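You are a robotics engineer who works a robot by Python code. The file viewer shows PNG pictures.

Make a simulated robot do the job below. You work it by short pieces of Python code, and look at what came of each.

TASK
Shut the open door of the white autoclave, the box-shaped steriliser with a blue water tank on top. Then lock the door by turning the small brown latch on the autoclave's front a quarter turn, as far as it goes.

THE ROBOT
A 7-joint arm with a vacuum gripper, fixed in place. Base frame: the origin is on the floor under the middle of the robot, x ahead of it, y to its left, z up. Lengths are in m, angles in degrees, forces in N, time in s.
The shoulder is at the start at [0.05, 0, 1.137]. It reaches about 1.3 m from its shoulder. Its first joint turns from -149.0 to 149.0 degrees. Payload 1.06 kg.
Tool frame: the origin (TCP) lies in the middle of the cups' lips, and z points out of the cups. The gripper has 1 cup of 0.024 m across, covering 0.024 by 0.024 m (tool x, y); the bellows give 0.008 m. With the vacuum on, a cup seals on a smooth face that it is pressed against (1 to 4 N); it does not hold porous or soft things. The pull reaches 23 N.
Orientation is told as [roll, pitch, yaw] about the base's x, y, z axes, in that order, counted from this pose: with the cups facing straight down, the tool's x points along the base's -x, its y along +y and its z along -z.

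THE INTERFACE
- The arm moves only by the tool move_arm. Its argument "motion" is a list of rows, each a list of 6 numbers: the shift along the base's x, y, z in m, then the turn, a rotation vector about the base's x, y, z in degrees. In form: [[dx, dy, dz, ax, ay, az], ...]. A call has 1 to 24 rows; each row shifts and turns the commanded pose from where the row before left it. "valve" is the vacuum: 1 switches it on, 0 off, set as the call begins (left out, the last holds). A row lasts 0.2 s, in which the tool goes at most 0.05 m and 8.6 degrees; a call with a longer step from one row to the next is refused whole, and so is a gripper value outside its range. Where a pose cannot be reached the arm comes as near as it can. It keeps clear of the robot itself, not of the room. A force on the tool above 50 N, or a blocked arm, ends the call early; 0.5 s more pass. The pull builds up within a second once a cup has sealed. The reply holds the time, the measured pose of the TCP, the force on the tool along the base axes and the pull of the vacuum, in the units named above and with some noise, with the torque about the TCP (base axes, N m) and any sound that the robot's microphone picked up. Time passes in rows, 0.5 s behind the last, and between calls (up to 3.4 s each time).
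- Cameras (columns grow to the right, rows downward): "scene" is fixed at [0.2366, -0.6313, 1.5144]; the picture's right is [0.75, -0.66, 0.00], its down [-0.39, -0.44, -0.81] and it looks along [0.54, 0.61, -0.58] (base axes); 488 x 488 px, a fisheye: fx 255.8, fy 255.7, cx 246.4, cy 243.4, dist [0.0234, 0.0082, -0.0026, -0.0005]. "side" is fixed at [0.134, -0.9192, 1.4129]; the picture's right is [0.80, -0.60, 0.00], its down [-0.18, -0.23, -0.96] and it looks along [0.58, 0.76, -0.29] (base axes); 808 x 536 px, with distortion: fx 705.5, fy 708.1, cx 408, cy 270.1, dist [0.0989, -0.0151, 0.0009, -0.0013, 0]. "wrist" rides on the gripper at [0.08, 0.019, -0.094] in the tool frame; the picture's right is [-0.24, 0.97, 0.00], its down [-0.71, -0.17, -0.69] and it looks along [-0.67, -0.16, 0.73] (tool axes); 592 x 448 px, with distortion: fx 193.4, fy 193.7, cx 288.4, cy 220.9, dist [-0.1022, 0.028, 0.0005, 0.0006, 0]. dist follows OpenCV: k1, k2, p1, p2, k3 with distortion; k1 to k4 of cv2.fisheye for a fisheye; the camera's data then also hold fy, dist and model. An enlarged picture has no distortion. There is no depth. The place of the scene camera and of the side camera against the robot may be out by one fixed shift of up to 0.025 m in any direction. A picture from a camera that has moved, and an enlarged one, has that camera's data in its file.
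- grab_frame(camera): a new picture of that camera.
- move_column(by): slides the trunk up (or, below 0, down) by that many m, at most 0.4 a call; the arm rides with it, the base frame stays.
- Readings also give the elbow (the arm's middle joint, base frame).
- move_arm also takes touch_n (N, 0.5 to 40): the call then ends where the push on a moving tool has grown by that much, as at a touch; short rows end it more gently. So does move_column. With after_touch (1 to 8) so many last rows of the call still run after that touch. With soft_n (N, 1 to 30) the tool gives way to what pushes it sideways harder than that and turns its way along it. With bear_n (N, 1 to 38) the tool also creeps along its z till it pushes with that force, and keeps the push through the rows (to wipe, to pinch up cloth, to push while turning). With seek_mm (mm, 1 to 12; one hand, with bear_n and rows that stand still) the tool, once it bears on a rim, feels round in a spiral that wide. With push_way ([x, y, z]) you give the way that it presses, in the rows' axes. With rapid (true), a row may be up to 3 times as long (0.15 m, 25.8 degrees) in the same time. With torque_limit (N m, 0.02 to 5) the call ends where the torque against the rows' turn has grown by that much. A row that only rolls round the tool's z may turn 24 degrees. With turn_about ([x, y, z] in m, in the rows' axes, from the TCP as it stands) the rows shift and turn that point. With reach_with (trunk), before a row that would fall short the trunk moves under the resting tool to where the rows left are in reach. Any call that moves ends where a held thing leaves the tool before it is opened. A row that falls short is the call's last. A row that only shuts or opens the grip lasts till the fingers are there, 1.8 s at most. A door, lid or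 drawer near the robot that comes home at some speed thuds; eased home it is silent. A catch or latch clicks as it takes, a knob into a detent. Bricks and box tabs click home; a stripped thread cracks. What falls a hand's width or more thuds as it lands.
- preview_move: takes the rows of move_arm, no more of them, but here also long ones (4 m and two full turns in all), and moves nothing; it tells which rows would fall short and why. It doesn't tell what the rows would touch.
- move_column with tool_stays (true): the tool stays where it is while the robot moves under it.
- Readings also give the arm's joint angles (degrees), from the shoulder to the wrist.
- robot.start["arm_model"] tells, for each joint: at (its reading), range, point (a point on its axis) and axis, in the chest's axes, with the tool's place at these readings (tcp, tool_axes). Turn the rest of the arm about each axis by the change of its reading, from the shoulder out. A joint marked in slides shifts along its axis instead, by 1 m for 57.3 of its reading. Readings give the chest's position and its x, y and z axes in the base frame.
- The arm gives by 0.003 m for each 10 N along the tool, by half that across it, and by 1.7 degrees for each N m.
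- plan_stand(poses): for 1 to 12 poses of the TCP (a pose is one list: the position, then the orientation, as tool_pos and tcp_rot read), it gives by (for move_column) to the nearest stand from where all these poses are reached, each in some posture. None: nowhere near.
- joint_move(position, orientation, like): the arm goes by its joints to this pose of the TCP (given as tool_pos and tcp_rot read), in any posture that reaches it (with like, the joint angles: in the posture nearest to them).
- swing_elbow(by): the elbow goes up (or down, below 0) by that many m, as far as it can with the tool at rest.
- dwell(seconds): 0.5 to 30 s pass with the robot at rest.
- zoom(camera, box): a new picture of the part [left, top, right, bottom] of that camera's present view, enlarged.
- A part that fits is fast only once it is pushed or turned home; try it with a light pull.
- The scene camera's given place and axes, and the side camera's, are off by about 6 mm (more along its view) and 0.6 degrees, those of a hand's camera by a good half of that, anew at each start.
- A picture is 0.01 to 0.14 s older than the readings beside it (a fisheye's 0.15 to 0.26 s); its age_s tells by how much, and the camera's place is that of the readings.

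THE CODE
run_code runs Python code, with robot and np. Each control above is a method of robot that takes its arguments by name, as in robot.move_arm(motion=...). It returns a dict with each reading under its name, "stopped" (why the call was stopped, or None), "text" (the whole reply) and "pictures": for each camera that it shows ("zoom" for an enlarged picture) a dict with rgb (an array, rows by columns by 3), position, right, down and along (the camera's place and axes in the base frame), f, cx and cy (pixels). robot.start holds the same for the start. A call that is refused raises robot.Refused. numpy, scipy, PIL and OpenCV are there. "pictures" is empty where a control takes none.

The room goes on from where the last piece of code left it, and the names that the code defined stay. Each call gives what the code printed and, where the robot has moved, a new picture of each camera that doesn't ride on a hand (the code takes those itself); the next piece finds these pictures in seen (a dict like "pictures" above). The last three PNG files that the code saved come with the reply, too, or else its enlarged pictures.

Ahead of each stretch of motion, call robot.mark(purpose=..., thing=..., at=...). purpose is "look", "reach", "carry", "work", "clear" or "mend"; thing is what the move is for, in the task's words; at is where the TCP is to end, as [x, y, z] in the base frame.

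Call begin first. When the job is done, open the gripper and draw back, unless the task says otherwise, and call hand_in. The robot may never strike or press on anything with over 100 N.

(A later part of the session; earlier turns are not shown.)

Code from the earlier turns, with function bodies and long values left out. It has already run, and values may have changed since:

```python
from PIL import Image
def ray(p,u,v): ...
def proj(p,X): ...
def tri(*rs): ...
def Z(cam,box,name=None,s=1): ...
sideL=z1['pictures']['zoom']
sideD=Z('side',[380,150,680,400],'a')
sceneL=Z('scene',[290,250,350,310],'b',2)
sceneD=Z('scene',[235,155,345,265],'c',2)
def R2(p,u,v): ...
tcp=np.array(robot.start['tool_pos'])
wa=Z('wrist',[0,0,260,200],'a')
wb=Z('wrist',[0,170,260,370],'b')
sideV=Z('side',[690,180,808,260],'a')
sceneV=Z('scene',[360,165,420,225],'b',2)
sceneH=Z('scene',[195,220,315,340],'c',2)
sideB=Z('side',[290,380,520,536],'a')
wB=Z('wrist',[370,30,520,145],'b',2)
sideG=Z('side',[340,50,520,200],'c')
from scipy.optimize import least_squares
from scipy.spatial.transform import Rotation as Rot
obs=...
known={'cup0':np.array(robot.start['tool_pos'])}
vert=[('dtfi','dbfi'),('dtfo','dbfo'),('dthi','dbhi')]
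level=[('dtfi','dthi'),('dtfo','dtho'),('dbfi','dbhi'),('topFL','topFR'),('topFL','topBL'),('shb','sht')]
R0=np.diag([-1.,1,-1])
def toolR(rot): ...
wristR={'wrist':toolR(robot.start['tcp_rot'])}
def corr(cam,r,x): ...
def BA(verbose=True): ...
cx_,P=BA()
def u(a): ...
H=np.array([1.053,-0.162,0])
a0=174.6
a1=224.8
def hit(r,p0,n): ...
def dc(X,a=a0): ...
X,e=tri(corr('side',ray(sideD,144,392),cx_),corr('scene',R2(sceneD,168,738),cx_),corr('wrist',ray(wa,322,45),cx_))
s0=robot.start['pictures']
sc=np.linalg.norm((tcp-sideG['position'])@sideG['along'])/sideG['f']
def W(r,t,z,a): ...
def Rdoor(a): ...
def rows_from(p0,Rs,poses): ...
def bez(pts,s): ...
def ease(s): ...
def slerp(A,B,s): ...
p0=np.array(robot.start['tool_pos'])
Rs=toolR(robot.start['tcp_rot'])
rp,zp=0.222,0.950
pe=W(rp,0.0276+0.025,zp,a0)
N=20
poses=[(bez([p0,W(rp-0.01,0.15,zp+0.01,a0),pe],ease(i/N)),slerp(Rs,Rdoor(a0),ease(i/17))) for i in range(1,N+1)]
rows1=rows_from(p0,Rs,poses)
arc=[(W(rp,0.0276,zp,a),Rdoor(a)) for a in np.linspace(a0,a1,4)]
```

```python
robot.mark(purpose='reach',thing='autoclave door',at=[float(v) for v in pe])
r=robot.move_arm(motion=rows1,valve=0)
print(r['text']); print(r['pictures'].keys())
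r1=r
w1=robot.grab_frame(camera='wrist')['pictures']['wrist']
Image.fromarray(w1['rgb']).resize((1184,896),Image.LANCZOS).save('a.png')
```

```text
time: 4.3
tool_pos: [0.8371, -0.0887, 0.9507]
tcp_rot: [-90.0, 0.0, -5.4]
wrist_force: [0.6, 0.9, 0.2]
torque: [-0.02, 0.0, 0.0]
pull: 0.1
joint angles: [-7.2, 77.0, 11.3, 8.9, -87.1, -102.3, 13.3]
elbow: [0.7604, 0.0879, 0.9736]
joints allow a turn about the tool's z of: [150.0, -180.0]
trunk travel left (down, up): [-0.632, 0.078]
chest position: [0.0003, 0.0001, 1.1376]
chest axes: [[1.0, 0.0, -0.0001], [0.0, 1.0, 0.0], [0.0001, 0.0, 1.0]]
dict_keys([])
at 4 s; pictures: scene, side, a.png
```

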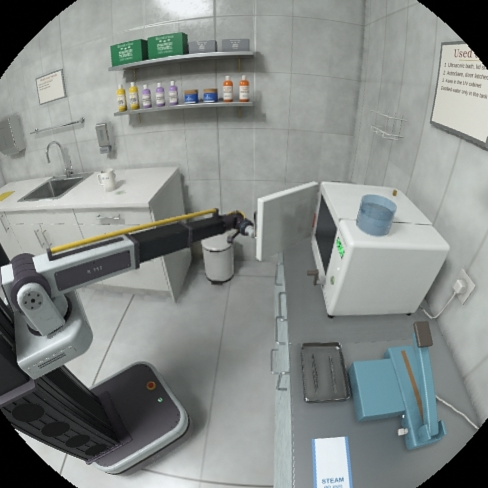

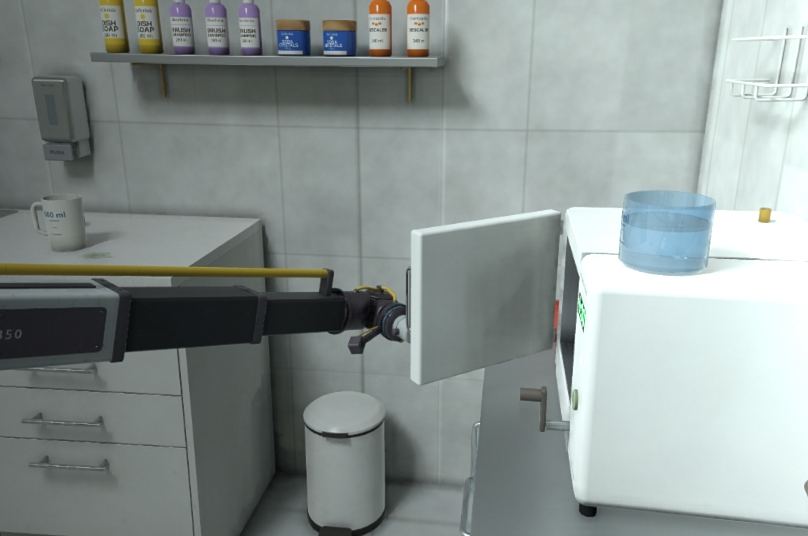

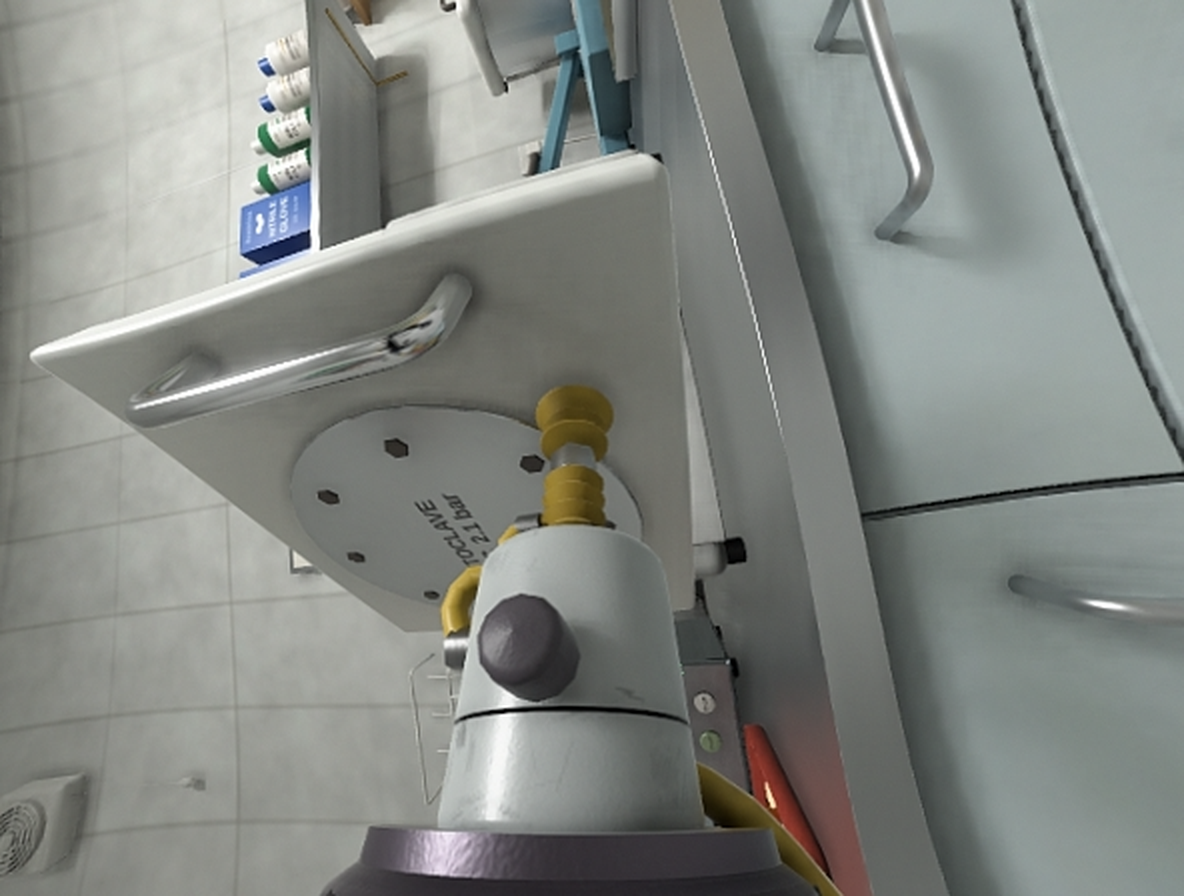

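```python
wristR['w1']=toolR(r1['tcp_rot'])
obs['dbfo'].append(('w1',R2(w1,668,166),.012))
obs['dtfo'].append(('w1',R2(w1,30,359),.008))
obs['b1']=[('wrist',ray(wa,237,301),.002),('w1',R2(w1,328,497),.003)]
obs['b2']=[('wrist',ray(wa,282,216),.002),('w1',R2(w1,396,448),.003)]
obs['b3']=[('wrist',ray(wa,367,244),.002),('w1',R2(w1,532,464),.003)]
obs['b4']=[('wrist',ray(wa,298,435),.002),('w1',R2(w1,356,557),.003)]
obs['b5']=[('wrist',ray(wb,388,107),.002),('w1',R2(w1,432,595),.003)]
obs['hfoot']=[('wrist',ray(wa,268,60),.008),('w1',R2(w1,456,286),.008)]
cx_,P=BA()
for n in ['dtfo','dbfo','dtho','b1','b2','b3','b4','b5','hfoot']: print(n,dc(P[n]))
for n in ['knob','shb','sht','btn','topFR','topFL']: print(n,'closed frame',dc(P[n],a1))
```

```text
[[ 0.0065 -0.0194  0.0055]
 [ 0.0007  0.     -0.002 ]
 [-0.0008  0.0018 -0.0028]
 [ 0.0002 -0.0024  0.0029]
 [ 0.0046  0.0002 -0.0011]
 [-0.0013 -0.0013 -0.003 ]
 [ 0.0032 -0.0019 -0.0001]] 5.542807391973832
cup0 [0.9379 0.0506 1.1736] [0.001  0.001  0.0009] [0.3, 0.3]
dtfi [ 0.7746 -0.137   1.1582] [0.003  0.0032 0.0017] [0.4, 0.4]
dtfo [ 0.7755 -0.1101  1.1584] [0.0021 0.0019 0.0015] [0.2, 0.2, 0.3]
dbfi [ 0.7748 -0.1363  0.9105] [0.0029 0.0032 0.0033] [0.3, 0.0]
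dbfo [ 0.7754 -0.1089  0.9105] [0.002  0.0023 0.0024] [0.2, 0.1, 0.2]
dtho [ 1.0556 -0.1363  1.1584] [0.0029 0.0019 0.0013] [0.4, 0.1, 0.4]
dthi [ 1.053  -0.1615  1.1583] [0.0029 0.002  0.0014] [0.1, 0.2, 0.4]
dbhi [ 1.0524 -0.1619  0.9101] [0.0035 0.0025 0.0032] [0.3, 0.4]
knob [ 0.7939 -0.3312  0.9693] [0.0036 0.0036 0.0032] [0.1, 0.1]
shb [ 0.8414 -0.3799  0.9266] [0.0041 0.0038 0.0037] [0.1, 0.1]
sht [ 0.8185 -0.3576  0.9265] [0.0042 0.004  0.0038] [0.1, 0.2]
btn [ 0.7939 -0.4213  0.9984] [0.0036 0.0038 0.0031] [0.2, 0.2]
led [ 0.7861 -0.4342  1.0585] [0.0031 0.0037 0.0025] [0.0, 0.0]
valve [ 1.197  -0.423   1.1884] [0.0038 0.0033 0.0015] [0.0, 0.0, 0.1]
tabL [1.0598 0.6911 0.3542] [0.006  0.0119 0.0115] [0.4, 0.5, 0.1]
tabR [1.1148 0.6366 0.3538] [0.0064 0.0112 0.0114] [0.3, 0.3, 0.1]
pedal [1.0643 0.6426 0.0423] [0.0073 0.0132 0.0172] [0.2, 0.1, 0.2]
topFL [ 1.0422 -0.1846  1.1672] [0.0026 0.0021 0.0013] [0.2, 0.5, 0.2]
topFR [ 0.8578 -0.3678  1.1668] [0.0035 0.0034 0.0017] [0.5, 0.2]
topBL [ 1.2803 -0.4236  1.1675] [0.0045 0.0034 0.0015] [0.1, 0.1, 0.1]
b1 [ 0.8728 -0.1143  1.0902] [0.002  0.0007 0.0016] [0.1, 0.2]
b2 [ 0.8501 -0.1122  1.035 ] [0.0019 0.0008 0.0019] [0.2, 0.2]
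b3 [ 0.8731 -0.1143  0.9797] [0.002 0.001 0.002] [0.4, 0.3]
b4 [ 0.9274 -0.119   1.1129] [0.0021 0.0008 0.0014] [0.1, 0.2]
b5 [ 0.9825 -0.1239  1.0901] [0.0024 0.0008 0.0015] [0.1, 0.1]
hfoot [ 0.7921 -0.108   0.9784] [0.0021 0.0028 0.0025] [0.4, 0.1]
dtfo [0.2812 0.0255 1.1584]
dbfo [0.2813 0.0267 0.9105]
dtho [-0.0002  0.0258  1.1584]
b1 [0.1839 0.0305 1.0902]
b2 [0.2066 0.0305 1.035 ]
b3 [0.1835 0.0305 0.9797]
b4 [0.1291 0.031  1.1129]
b5 [0.0738 0.0313 1.0901]
hfoot [0.2648 0.0292 0.9784]
knob closed frame [0.303  0.0625 0.9693]
shb closed frame [ 0.3037 -0.0055  0.9266]
sht closed frame [0.3042 0.0264 0.9265]
btn closed frame [ 0.3666 -0.0014  0.9984]
topFR closed frame [ 0.2835 -0.0085  1.1668]
topFL closed frame [ 0.0235 -0.0084  1.1672]
at 4 s; pictures: none, as the robot has not moved
```

```python
H=np.array([1.054,-0.1645,0])
def cur(r): return np.array(r['tool_pos']),toolR(r['tcp_rot'])
p0,Rs=cur(r1)
tf=0.027
gap=dc(p0)[1]-tf; aend=219.5
L=gap+np.radians(aend-a0)*rp
v=np.array([.4,.7,.8,.8,.8,.8,1,1.2,1.4,1.5,1.6,1.6,1.6,1.6,1.6,1.6,1.5,1.4,1.3,1.1,.9,.7,.5,.3]); S=np.cumsum(v)/v.sum()*L
poses=[]
for s in S:
    if s<gap: poses.append((W(rp,tf+gap-s,zp,a0),Rdoor(a0)))
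    else:
        a=a0+np.degrees((s-gap)/rp); poses.append((W(rp,tf,zp,a),Rdoor(a)))
robot.mark(purpose='work',thing='autoclave door',at=[float(v) for v in W(rp,tf,zp,a1)])
r2=robot.move_arm(motion=rows_from(p0,Rs,poses))
print(r2['text'])
w2=robot.grab_frame(camera='wrist')['pictures']['wrist']
Image.fromarray(w2['rgb']).resize((1184,896),Image.LANCZOS).save('a.png')
sd2=Z('side',[440,320,620,460],'b')
sc2=Z('scene',[260,175,380,295],'c',2)
```

```text
time: 9.4
tool_pos: [0.8662, -0.2856, 0.9506]
tcp_rot: [-90.0, 0.1, 39.5]
wrist_force: [-1.2, -0.2, -1.2]
torque: [-0.02, 0.01, -0.03]
pull: 0.0
joint angles: [11.1, 75.1, 8.3, 6.0, -107.5, -41.7, 22.8]
elbow: [0.6466, -0.1184, 0.9737]
joints allow a turn about the tool's z of: [150.0, -190.0]
trunk travel left (down, up): [-0.632, 0.078]
chest position: [0.0002, 0.0001, 1.1376]
chest axes: [[1.0, 0.0, 0.0], [0.0, 1.0, 0.0], [0.0, 0.0, 1.0]]
at 10 s; pictures: scene, side, a.png, b.png, c.png
```

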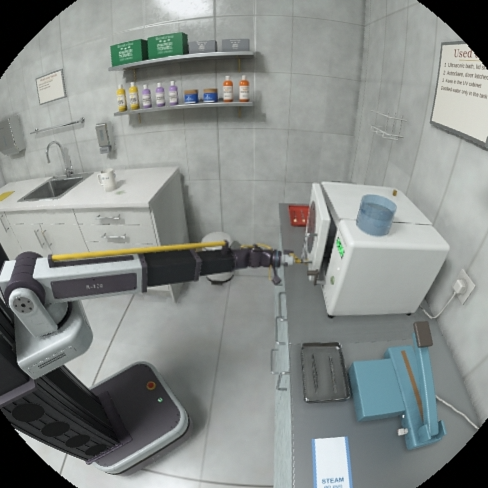

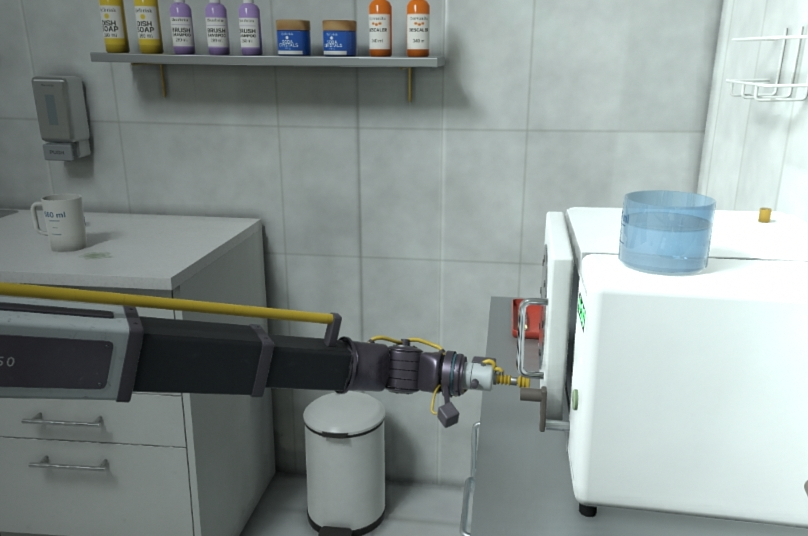

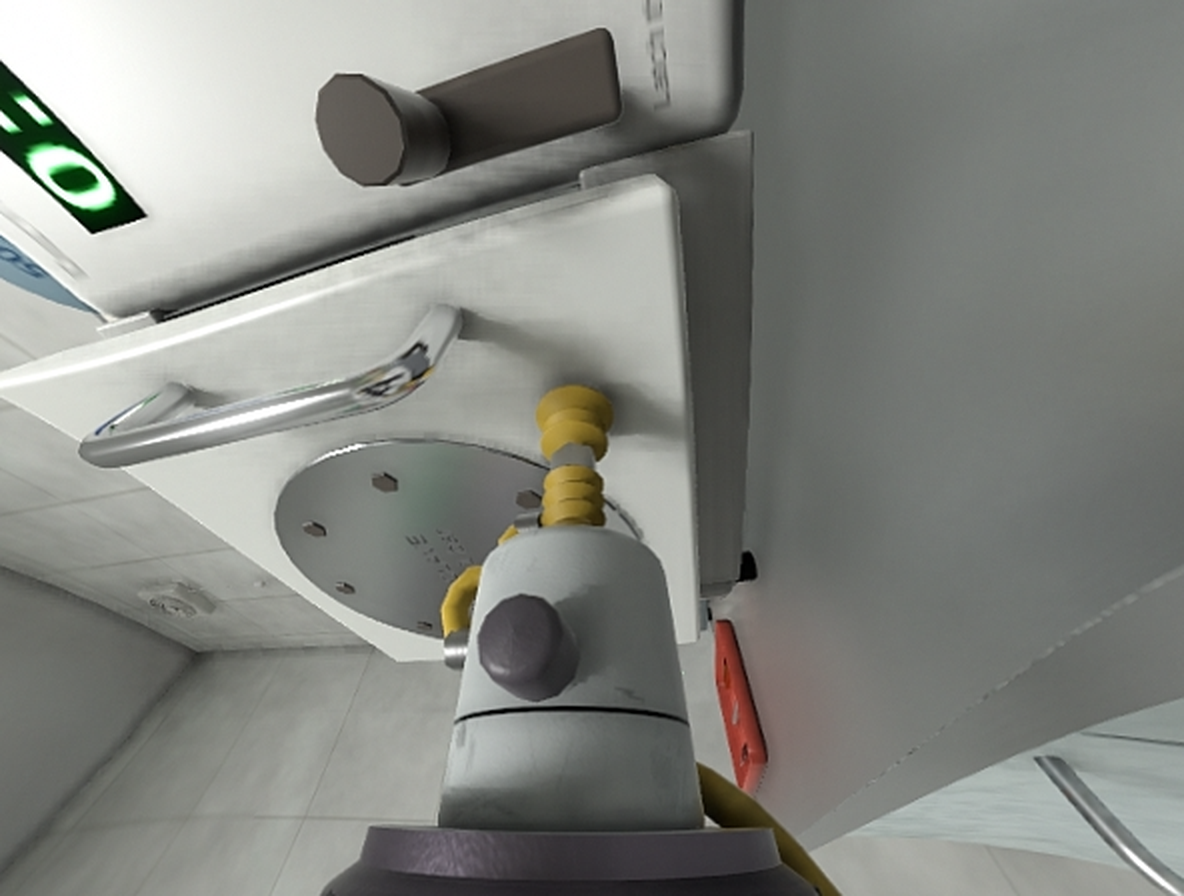

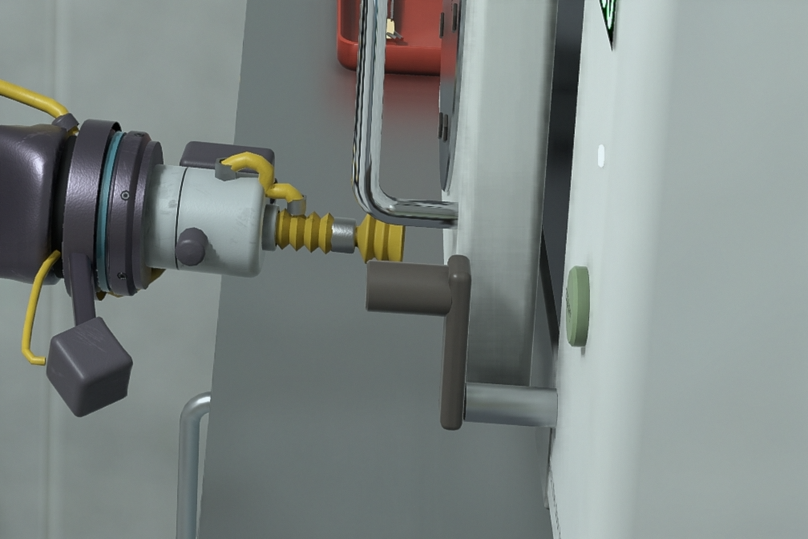

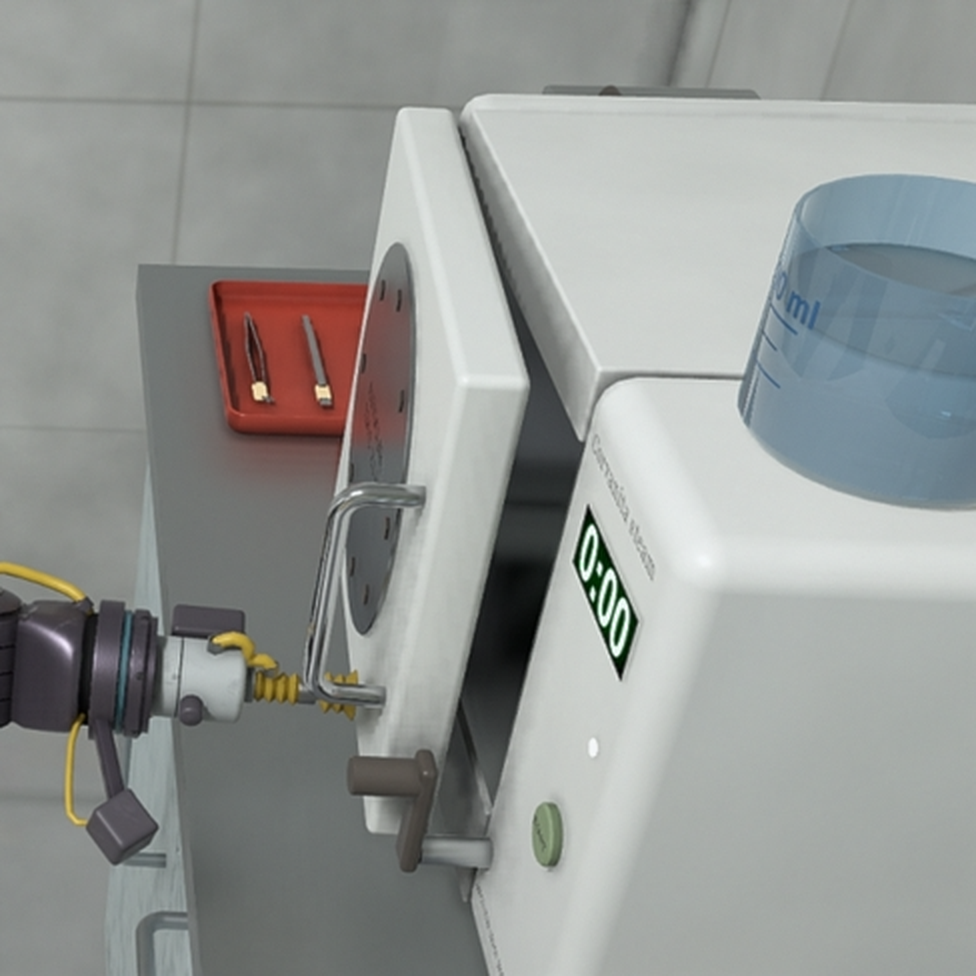

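```python
wristR['w2']=toolR(r2['tcp_rot'])
wk2=Z('wrist',[140,0,340,150],'a',2)
obs['knob'].append(('w2',R2(w2,360,129),.008))
cx_,P=BA(False)
for n in ['knob','shb','sht','btn','topFR','topFL']: print(n,'closed frame',dc(P[n],a1))
print(cx_.reshape(-1,3))
for nm,uv in [('b1',(314,528)),('b2',(385,482)),('b3',(529,498))]:
    q=dc(P[nm]); o,d=corr('w2',R2(w2,*uv),cx_)
    A=np.linspace(215,226,221); e=[np.linalg.norm(np.cross(W(*q,a)-o,d)) for a in A]; print(nm,q,A[np.argmin(e)],min(e))
```

```text
knob closed frame [0.3023 0.066  0.9711]
shb closed frame [ 0.3023 -0.0019  0.928 ]
sht closed frame [0.3028 0.0299 0.9279]
btn closed frame [0.365  0.0022 0.9997]
topFR closed frame [ 0.2818 -0.0049  1.1672]
topFL closed frame [ 0.0225 -0.005   1.1676]
[[ 0.0082 -0.0163  0.0055]
 [ 0.001   0.0007 -0.0016]
 [-0.0015  0.0021 -0.0034]
 [ 0.0002 -0.0029  0.0024]
 [ 0.0039  0.0003 -0.0014]
 [-0.0013 -0.0013 -0.0029]
 [ 0.0036 -0.0019  0.0003]]
b1 [0.1852 0.0329 1.0903] 221.45 0.0029836023464678823
b2 [0.2079 0.0328 1.035 ] 221.1 0.0029412227981383083
b3 [0.1848 0.0329 0.9798] 221.15 0.0008431525940430108
at 10 s; pictures: a.png
```

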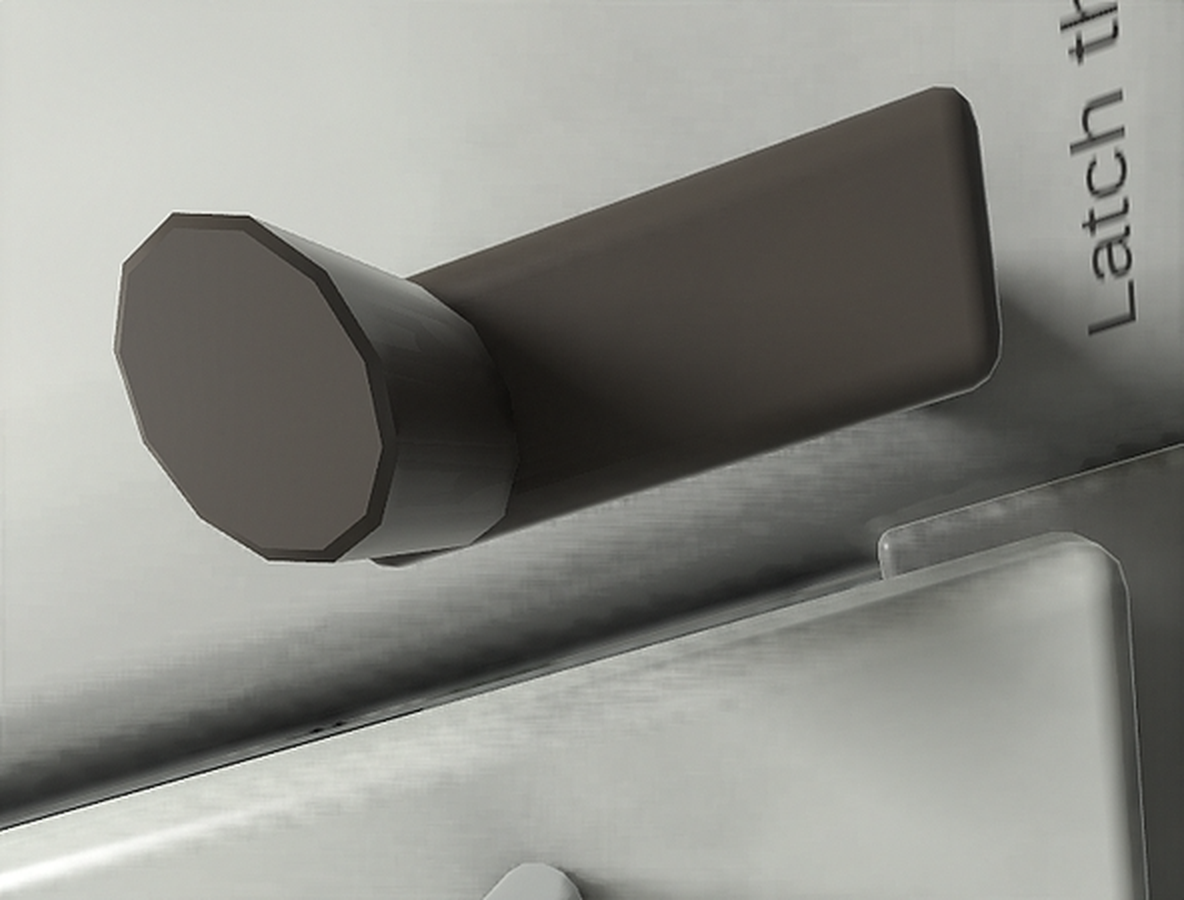

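```python
p0,Rs=cur(r2)
A=list(np.arange(220.3,223.6,0.8))+list(np.arange(224.0,228.1,0.4))
poses=[(W(rp,tf,zp,a),Rdoor(min(a,a1))) for a in A]
robot.mark(purpose='work',thing='autoclave door',at=[float(v) for v in W(rp,tf-0.004,zp,a1)])
r3=robot.move_arm(motion=rows_from(W(rp,tf,zp,aend),Rdoor(aend),poses),touch_n=7)
print(r3['text']); print(dc(np.array(r3['tool_pos']),a1))
w3=robot.grab_frame(camera='wrist')['pictures']['wrist']
Image.fromarray(w3['rgb']).resize((1184,896),Image.LANCZOS).save('a.png')
sd3=Z('side',[440,320,620,460],'b')
sc3=Z('scene',[260,175,380,295],'c',2)
```

```text
time: 13.4
tool_pos: [0.8848, -0.3083, 0.9498]
tcp_rot: [-90.1, 0.1, 44.7]
wrist_force: [-3.5, 4.5, -0.6]
torque: [-0.02, -0.03, -0.05]
pull: 0.0
joint angles: [13.9, 75.4, 8.7, 6.4, -112.6, -34.4, 26.6]
elbow: [0.6544, -0.1506, 0.9761]
joints allow a turn about the tool's z of: [140.0, -200.0]
trunk travel left (down, up): [-0.632, 0.078]
chest position: [-0.0, 0.0005, 1.1376]
chest axes: [[1.0, 0.0004, 0.0001], [-0.0004, 1.0, -0.0004], [-0.0001, 0.0004, 1.0]]
[0.2214 0.0172 0.9498]
at 13 s; pictures: scene, side, a.png, b.png, c.png
```

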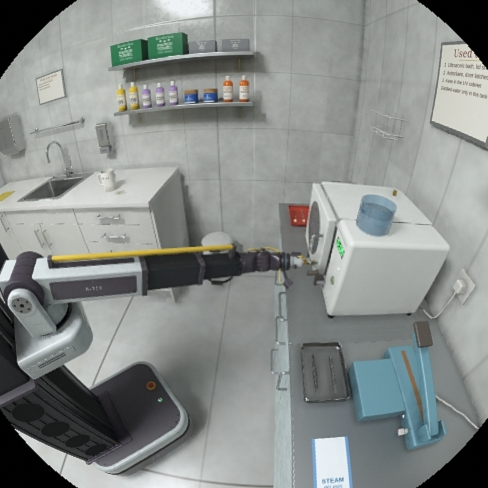

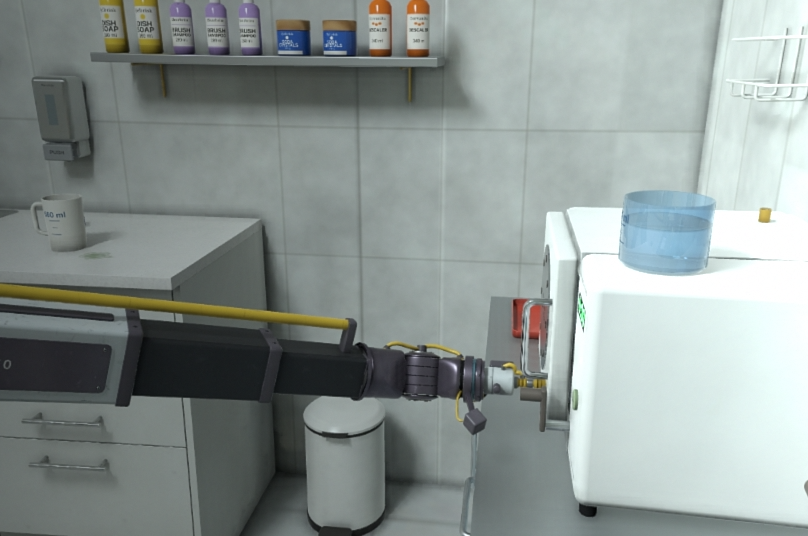

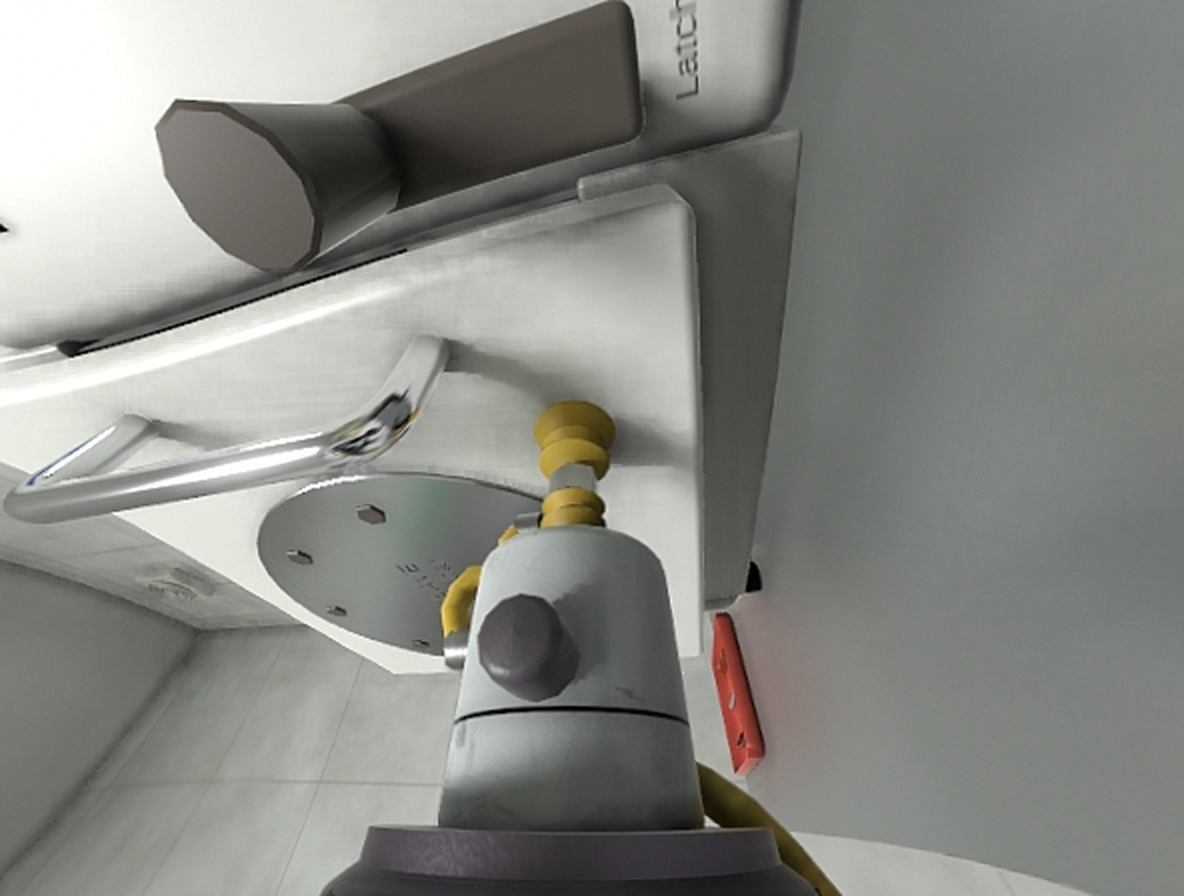

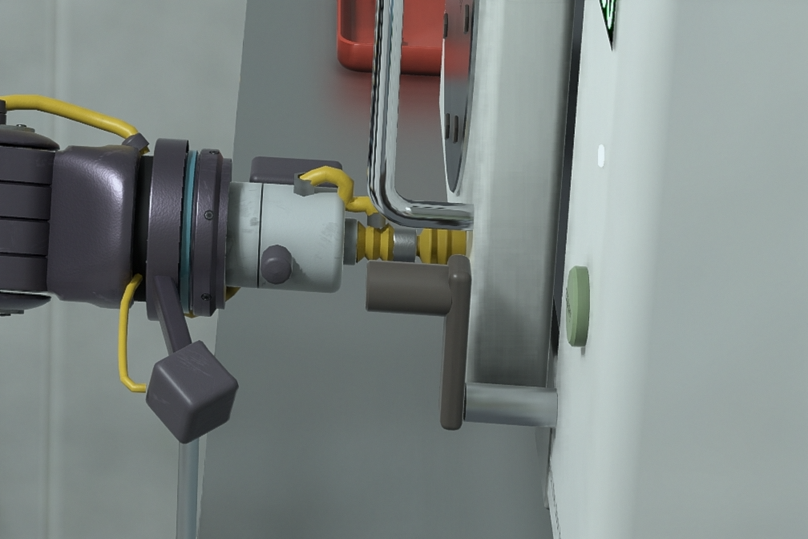

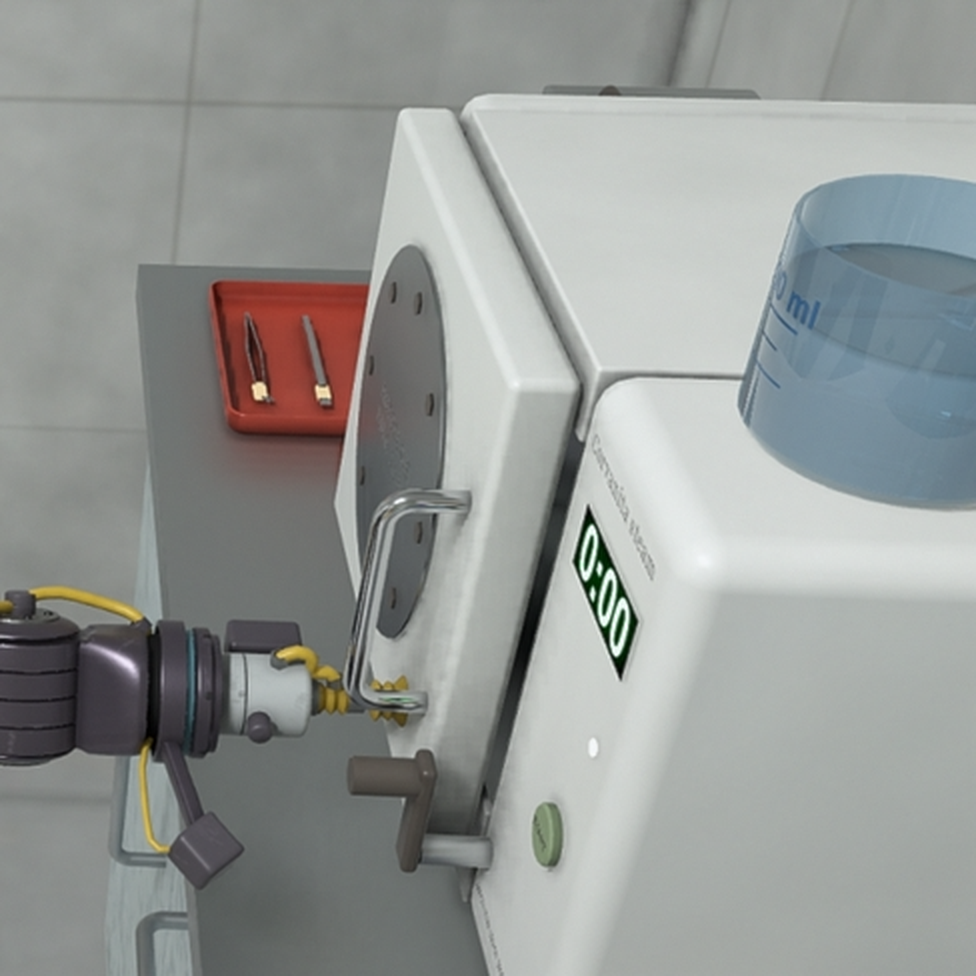

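```python
wristR['w3']=toolR(r3['tcp_rot'])
obs['knob'][-1]=('w2',R2(wk2,250,387),.005)
obs['knob'].append(('w3',R2(w3,236,184),.008))
obs['cup2']=[('side',ray(sd2,403,239),.0015),('scene',R2(sc2,355,694),.002)]; known['cup2']=np.array(r2['tool_pos'])
obs['armL']=[('w2',R2(w2,623,121),.006),('w3',R2(w3,642,138),.008)]
obs['disp']=[('w2',R2(w2,146,216),.003),('scene',R2(sc3,573,563),.001)]
obs['disp2']=[('w2',R2(w2,93,234),.003),('scene',R2(sc3,588,506),.001)]
cx_,P=BA()
for n in ['knob','shb','sht','btn','topFR','topFL','armL','disp','disp2']: print(n,'closed frame',dc(P[n],a1))
up=np.array([0,0,1.])
for nm,uv in [('hinge in',(452,109)),('hinge out',(402,108)),('free in',(581,386)),('free out',(512,385))]:
    print(nm,dc(hit(corr('scene',R2(sc3,*uv),cx_),P['dtfo'],up),a1))
for nm,a,b,c in [('handle foot',(472,216),(424,702),(433,352)),('handle bend',(388,207),(358,694),(365,440))]:
    X,e=tri(corr('side',ray(sd3,*a),cx_),corr('scene',R2(sc3,*b),cx_),corr('w3',R2(w3,*c),cx_));print(nm,dc(X,a1),e)
n_=u(a1-90)
for nm,uv,t in [('k',(116,345),.066),('k',(395,440),.066),('k',(210,214),.066),('k',(300,561),.066),('arm',(955,85),.036),('arm',(1000,385),.036),('arm',(412,278),.036),('arm',(510,530),.036)]:
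    print(nm,dc(hit(corr('w2',R2(wk2,*uv),cx_),W(0,t,0,a1),n_),a1))
for nm,uv in [('ktop',(241,200)),('kbot',(240,252)),('kbase',(328,230)),('armtop',(340,192)),('armbot',(331,381)),('arm in',(346,340)),('arm out',(322,340))]:
    print(nm,dc(hit(corr('side',ray(sideL,*uv),cx_),P['knob'],u(a1)),a1))
_=Z('side',[520,190,640,290],'a')
```

```text
[[ 0.0113 -0.018   0.0079]
 [ 0.0014 -0.     -0.0012]
 [-0.0046  0.0023 -0.    ]
 [ 0.0001 -0.0022  0.0024]
 [ 0.0014  0.0013  0.0013]
 [-0.0024 -0.0005 -0.0032]
 [ 0.0034 -0.0022  0.0004]] 11.863299786925204
cup0 [0.9381 0.0504 1.1734] [0.0009 0.0009 0.0009] [0.6, 0.3]
dtfi [ 0.7765 -0.1365  1.1586] [0.0028 0.0029 0.0016] [0.4, 0.3]
dtfo [ 0.7769 -0.1102  1.1589] [0.0018 0.0019 0.0013] [0.3, 0.3, 0.5]
dbfi [ 0.7769 -0.136   0.9109] [0.0027 0.0029 0.0026] [0.3, 0.1]
dbfo [ 0.7772 -0.1087  0.9104] [0.0018 0.002  0.0018] [0.4, 0.5, 0.8]
dtho [ 1.0565 -0.1353  1.1588] [0.0023 0.0017 0.0012] [0.3, 0.1, 0.4]
dthi [ 1.0541 -0.1605  1.1587] [0.0023 0.0017 0.0013] [0.1, 0.2, 0.4]
dbhi [ 1.0538 -0.1612  0.9106] [0.0031 0.0023 0.0024] [0.4, 0.4]
knob [ 0.795  -0.3321  0.9715] [0.0014 0.0014 0.0013] [0.2, 1.0, 1.1, 1.8]
shb [ 0.8441 -0.3792  0.9278] [0.0037 0.0027 0.003 ] [0.1, 0.1]
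sht [ 0.8211 -0.357   0.9277] [0.0038 0.003  0.003 ] [0.1, 0.2]
btn [ 0.7967 -0.4205  0.9998] [0.003  0.0022 0.0024] [0.2, 0.3]
led [ 0.7889 -0.4332  1.06  ] [0.0024 0.0018 0.0018] [0.1, 0.1]
valve [ 1.1976 -0.4211  1.1897] [0.0027 0.0018 0.0013] [0.2, 0.2, 0.5]
tabL [1.0633 0.6964 0.3469] [0.0056 0.0102 0.0099] [0.5, 0.7, 0.2]
tabR [1.1184 0.6413 0.347 ] [0.0059 0.0096 0.0098] [0.2, 0.2, 0.1]
pedal [1.0678 0.6469 0.0335] [0.007  0.0118 0.0152] [0.1, 0.1, 0.3]
topFL [ 1.0431 -0.1834  1.1679] [0.0019 0.0017 0.0011] [0.2, 0.4, 0.5]
topFR [ 0.8606 -0.3663  1.1677] [0.0031 0.002  0.0015] [0.4, 0.3]
topBL [ 1.2806 -0.4216  1.1687] [0.0032 0.002  0.0014] [0.3, 0.2, 0.3]
b1 [ 0.874  -0.1143  1.0896] [0.0017 0.0007 0.0014] [0.1, 0.1]
b2 [ 0.8513 -0.1121  1.0342] [0.0016 0.0007 0.0016] [0.1, 0.1]
b3 [ 0.8744 -0.1142  0.9789] [0.0017 0.001  0.0016] [0.3, 0.2]
b4 [ 0.9288 -0.119   1.1125] [0.0018 0.0008 0.0012] [0.1, 0.2]
b5 [ 0.9841 -0.1239  1.0896] [0.0021 0.0008 0.0013] [0.0, 0.0]
hfoot [ 0.7933 -0.1078  0.9776] [0.0019 0.0028 0.0021] [0.3, 0.1]
cup2 [ 0.8656 -0.285   0.9504] [0.001  0.001  0.0009] [0.9, 0.7]
armL [ 0.827  -0.3499  0.9201] [0.0056 0.0054 0.0018] [0.2, 0.2]
disp [ 0.8349 -0.3862  1.099 ] [0.0015 0.0014 0.0014] [0.8, 0.8]
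disp2 [ 0.8353 -0.3862  1.1259] [0.0015 0.0014 0.0014] [0.7, 0.6]
knob closed frame [0.3019 0.0636 0.9715]
shb closed frame [ 0.3002 -0.0044  0.9278]
sht closed frame [0.3009 0.0275 0.9277]
btn closed frame [ 0.3629 -0.0003  0.9998]
topFR closed frame [ 0.2794 -0.0069  1.1677]
topFL closed frame [ 0.0211 -0.0057  1.1679]
armL closed frame [0.2917 0.0284 0.9201]
disp closed frame [ 0.3117 -0.003   1.099 ]
disp2 closed frame [ 0.3114 -0.0032  1.1259]
hinge in [-0.0045 -0.0013  1.1589]
hinge out [-0.0043  0.0242  1.1589]
free in [ 0.277  -0.0018  1.1589]
free out [0.2779 0.025  1.1589]
handle foot [0.2581 0.0262 0.9797] [0.0006, 0.0005, 0.0006]
handle bend [0.2592 0.0576 0.9836] [0.0015, 0.0003, 0.0017]
k [0.3047 0.066  0.9777]
k [0.2963 0.066  0.9626]
k [0.3084 0.066  0.9682]
k [0.2919 0.066  0.9726]
arm [0.3086 0.036  0.9216]
arm [0.2909 0.036  0.9209]
arm [0.3088 0.036  0.9672]
arm [0.2915 0.036  0.9667]
ktop [0.3019 0.0642 0.9808]
kbot [0.3019 0.0636 0.9621]
kbase [0.3019 0.0357 0.9721]
armtop [0.3019 0.0327 0.986 ]
armbot [0.3019 0.0317 0.917 ]
arm in [0.3019 0.0277 0.9326]
arm out [0.3019 0.0354 0.932 ]
at 13 s; pictures: a.png
```

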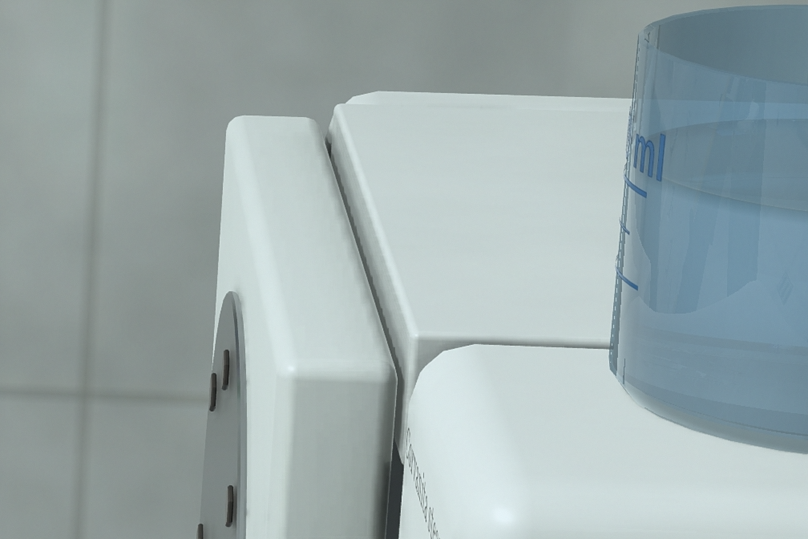

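```python
piv=np.array([0.301,0.9275]); rho=0.041; tp=0.044
def pus(phi,rho=rho,t=tp): ph=np.radians(phi); return np.array([piv[0]-rho*np.sin(ph),t,piv[1]+rho*np.cos(ph)])
p0,Rs=cur(r3); q0=dc(p0,a1); qe=pus(-42)
N=14
Q=[bez([q0,[q0[0],0.08,0.948],[0.335,0.11,0.945],qe],ease(i/N)) for i in range(1,N+1)]
cl=[max(np.hypot(q[0]-.301,q[2]-.9715)-.021,q[1]-.064) for q in Q]
print(np.c_[Q,cl])
rows=rows_from(p0,Rs,[(W(*q,a1),Rs) for q in Q])
pv=robot.preview_move(motion=rows)['text'];print(pv)
assert min(cl)>0.007 and 'every row' in pv
robot.mark(purpose='reach',thing='brown latch',at=[float(v) for v in W(*qe,a1)])
r4=robot.move_arm(motion=rows)
print(r4['text']); print(dc(np.array(r4['tool_pos']),a1),qe)
w4=robot.grab_frame(camera='wrist')['pictures']['wrist']
Image.fromarray(w4['rgb']).resize((1184,896),Image.LANCZOS).save('a.png')
sd4=Z('side',[440,320,620,460],'b')
sc4=Z('scene',[260,175,380,295],'c',2)
```

```text
[[0.2215 0.0199 0.9497 0.0615]
 [0.2224 0.0273 0.9495 0.0606]
 [0.2258 0.038  0.9491 0.0575]
 [0.233  0.0502 0.9487 0.0508]
 [0.2446 0.0622 0.9483 0.04  ]
 [0.2599 0.0723 0.9482 0.0262]
 [0.2774 0.0789 0.9483 0.0149]
 [0.2946 0.0812 0.949  0.0172]
 [0.3093 0.0788 0.9503 0.0148]
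 [0.32   0.0724 0.952  0.0084]
 [0.3261 0.0635 0.954  0.0096]
 [0.3285 0.0541 0.956  0.0106]
 [0.3286 0.0468 0.9574 0.01  ]
 [0.3284 0.044  0.958  0.0096]]
every row is in reach
time: 16.5
tool_pos: [0.7915, -0.3682, 0.9579]
tcp_rot: [-90.0, 0.1, 44.7]
wrist_force: [0.3, 0.6, -0.3]
torque: [0.02, 0.0, 0.02]
pull: 0.0
joint angles: [20.9, 74.4, 6.6, 4.4, -120.7, -28.7, 34.0]
elbow: [0.5634, -0.198, 0.9825]
joints allow a turn about the tool's z of: [140.0, -200.0]
trunk travel left (down, up): [-0.632, 0.078]
chest position: [0.0002, 0.0001, 1.1376]
chest axes: [[1.0, 0.0, 0.0], [0.0, 1.0, 0.0], [0.0, 0.0, 1.0]]
[0.3298 0.0404 0.9579] [0.3284 0.044  0.958 ]
at 17 s; pictures: scene, side, a.png, b.png, c.png
```

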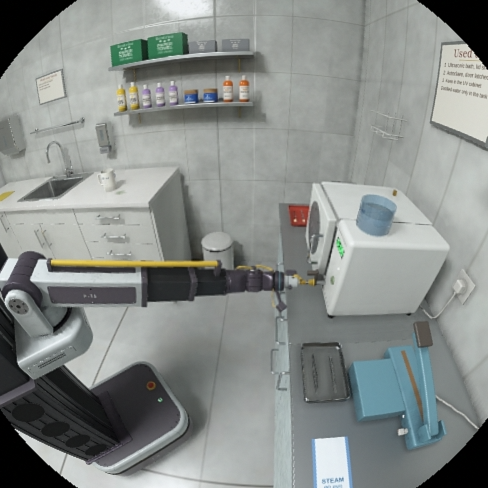

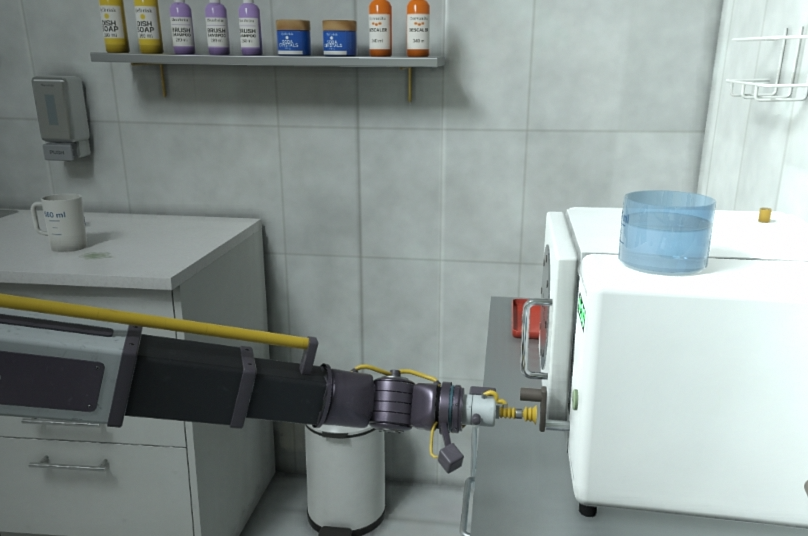

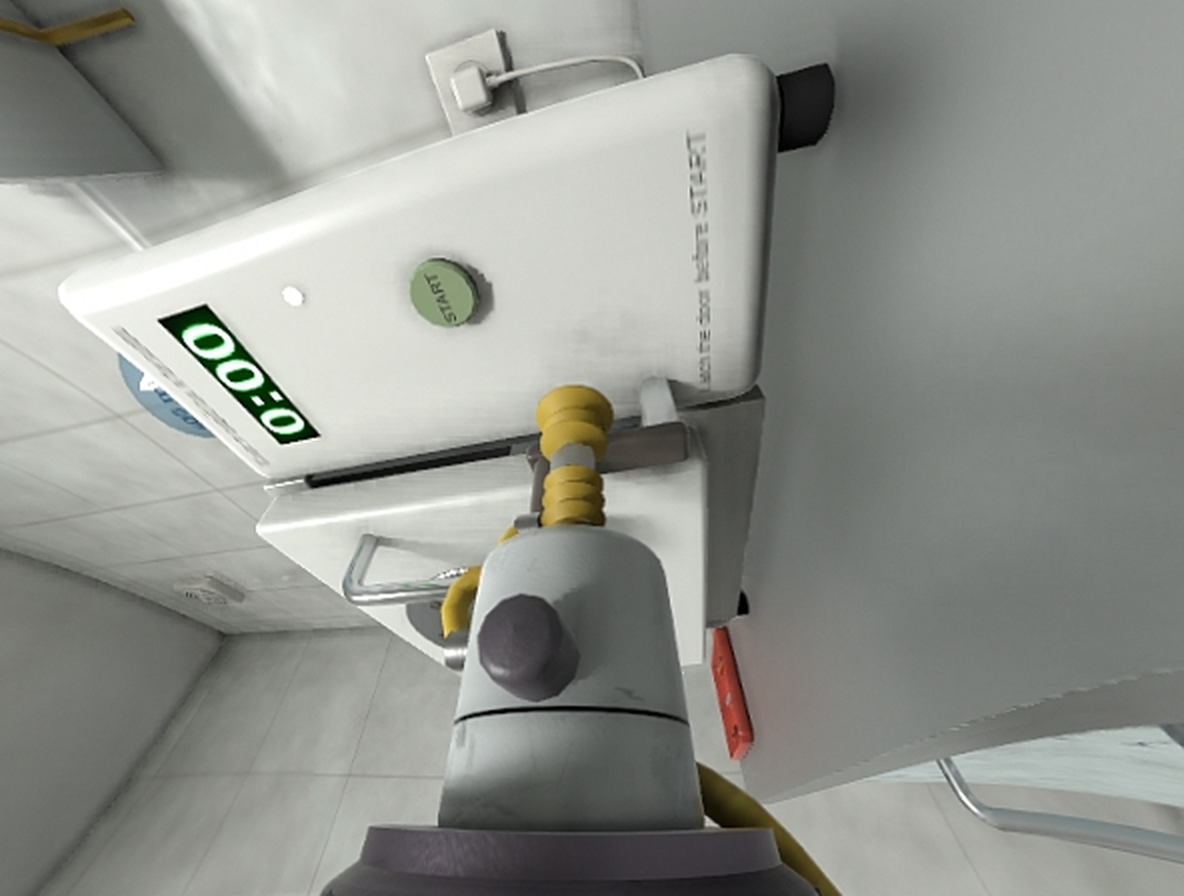

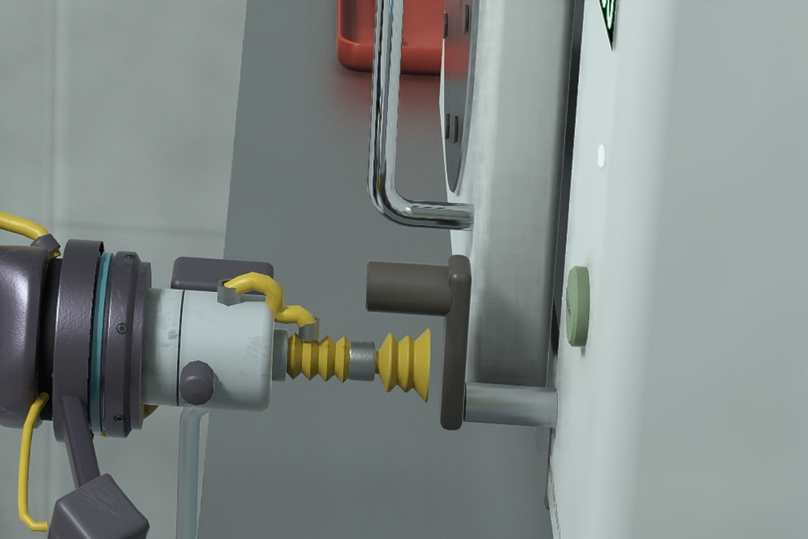

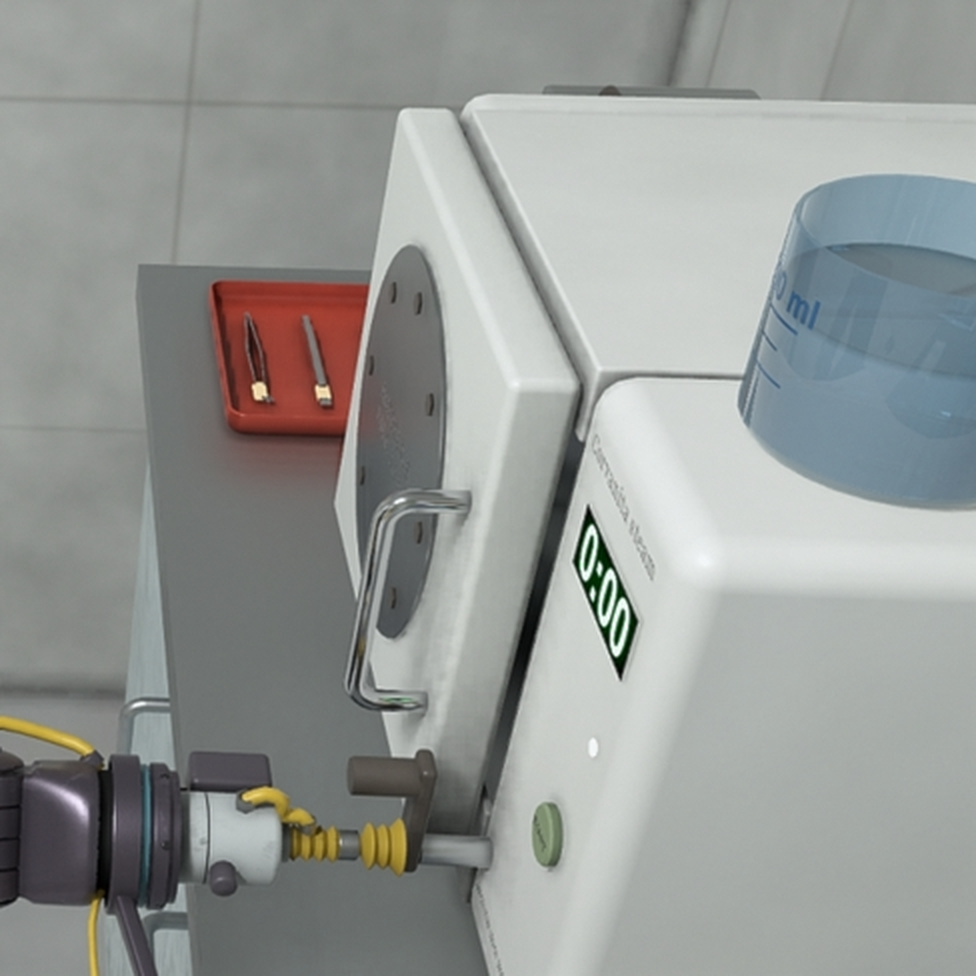

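```python
p0,Rs=cur(r4)
phis=list(np.linspace(-36,54,16))+list(np.arange(56,70.1,2))
Q=[pus(f,t=0.042 if i==0 else 0.0435) for i,f in enumerate(phis)]
rows=rows_from(p0,Rs,[(W(*q,a1),Rs) for q in Q])
robot.mark(purpose='work',thing='brown latch',at=[float(v) for v in W(*pus(63),a1)])
r5=robot.move_arm(motion=rows,touch_n=8)
q=dc(np.array(r5['tool_pos']),a1)
print(r5['text']); print(q,np.degrees(np.arctan2(piv[0]-q[0],q[2]-piv[1])))
w5=robot.grab_frame(camera='wrist')['pictures']['wrist']
Image.fromarray(w5['rgb']).resize((1184,896),Image.LANCZOS).save('a.png')
sd5=Z('side',[440,320,620,460],'b')
sc5=Z('scene',[290,250,350,310],'c',2)
```

```text
time: 21.6
tool_pos: [0.8349, -0.3204, 0.944]
tcp_rot: [-90.2, -0.1, 44.8]
wrist_force: [-0.5, -0.5, 7.4]
torque: [-0.01, 0.01, 0.04]
pull: 0.0
joint angles: [15.6, 73.9, 7.4, 5.3, -116.2, -33.5, 30.4]
elbow: [0.6053, -0.1553, 0.9699]
joints allow a turn about the tool's z of: [140.0, -200.0]
trunk travel left (down, up): [-0.632, 0.078]
chest position: [-0.0001, 0.0007, 1.1376]
chest axes: [[1.0, -0.0002, 0.0005], [0.0002, 1.0, -0.0002], [-0.0005, 0.0002, 1.0]]
[0.2653 0.0438 0.944 ] 65.18245821182786
at 22 s; pictures: scene, side, a.png, b.png, c.png
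```

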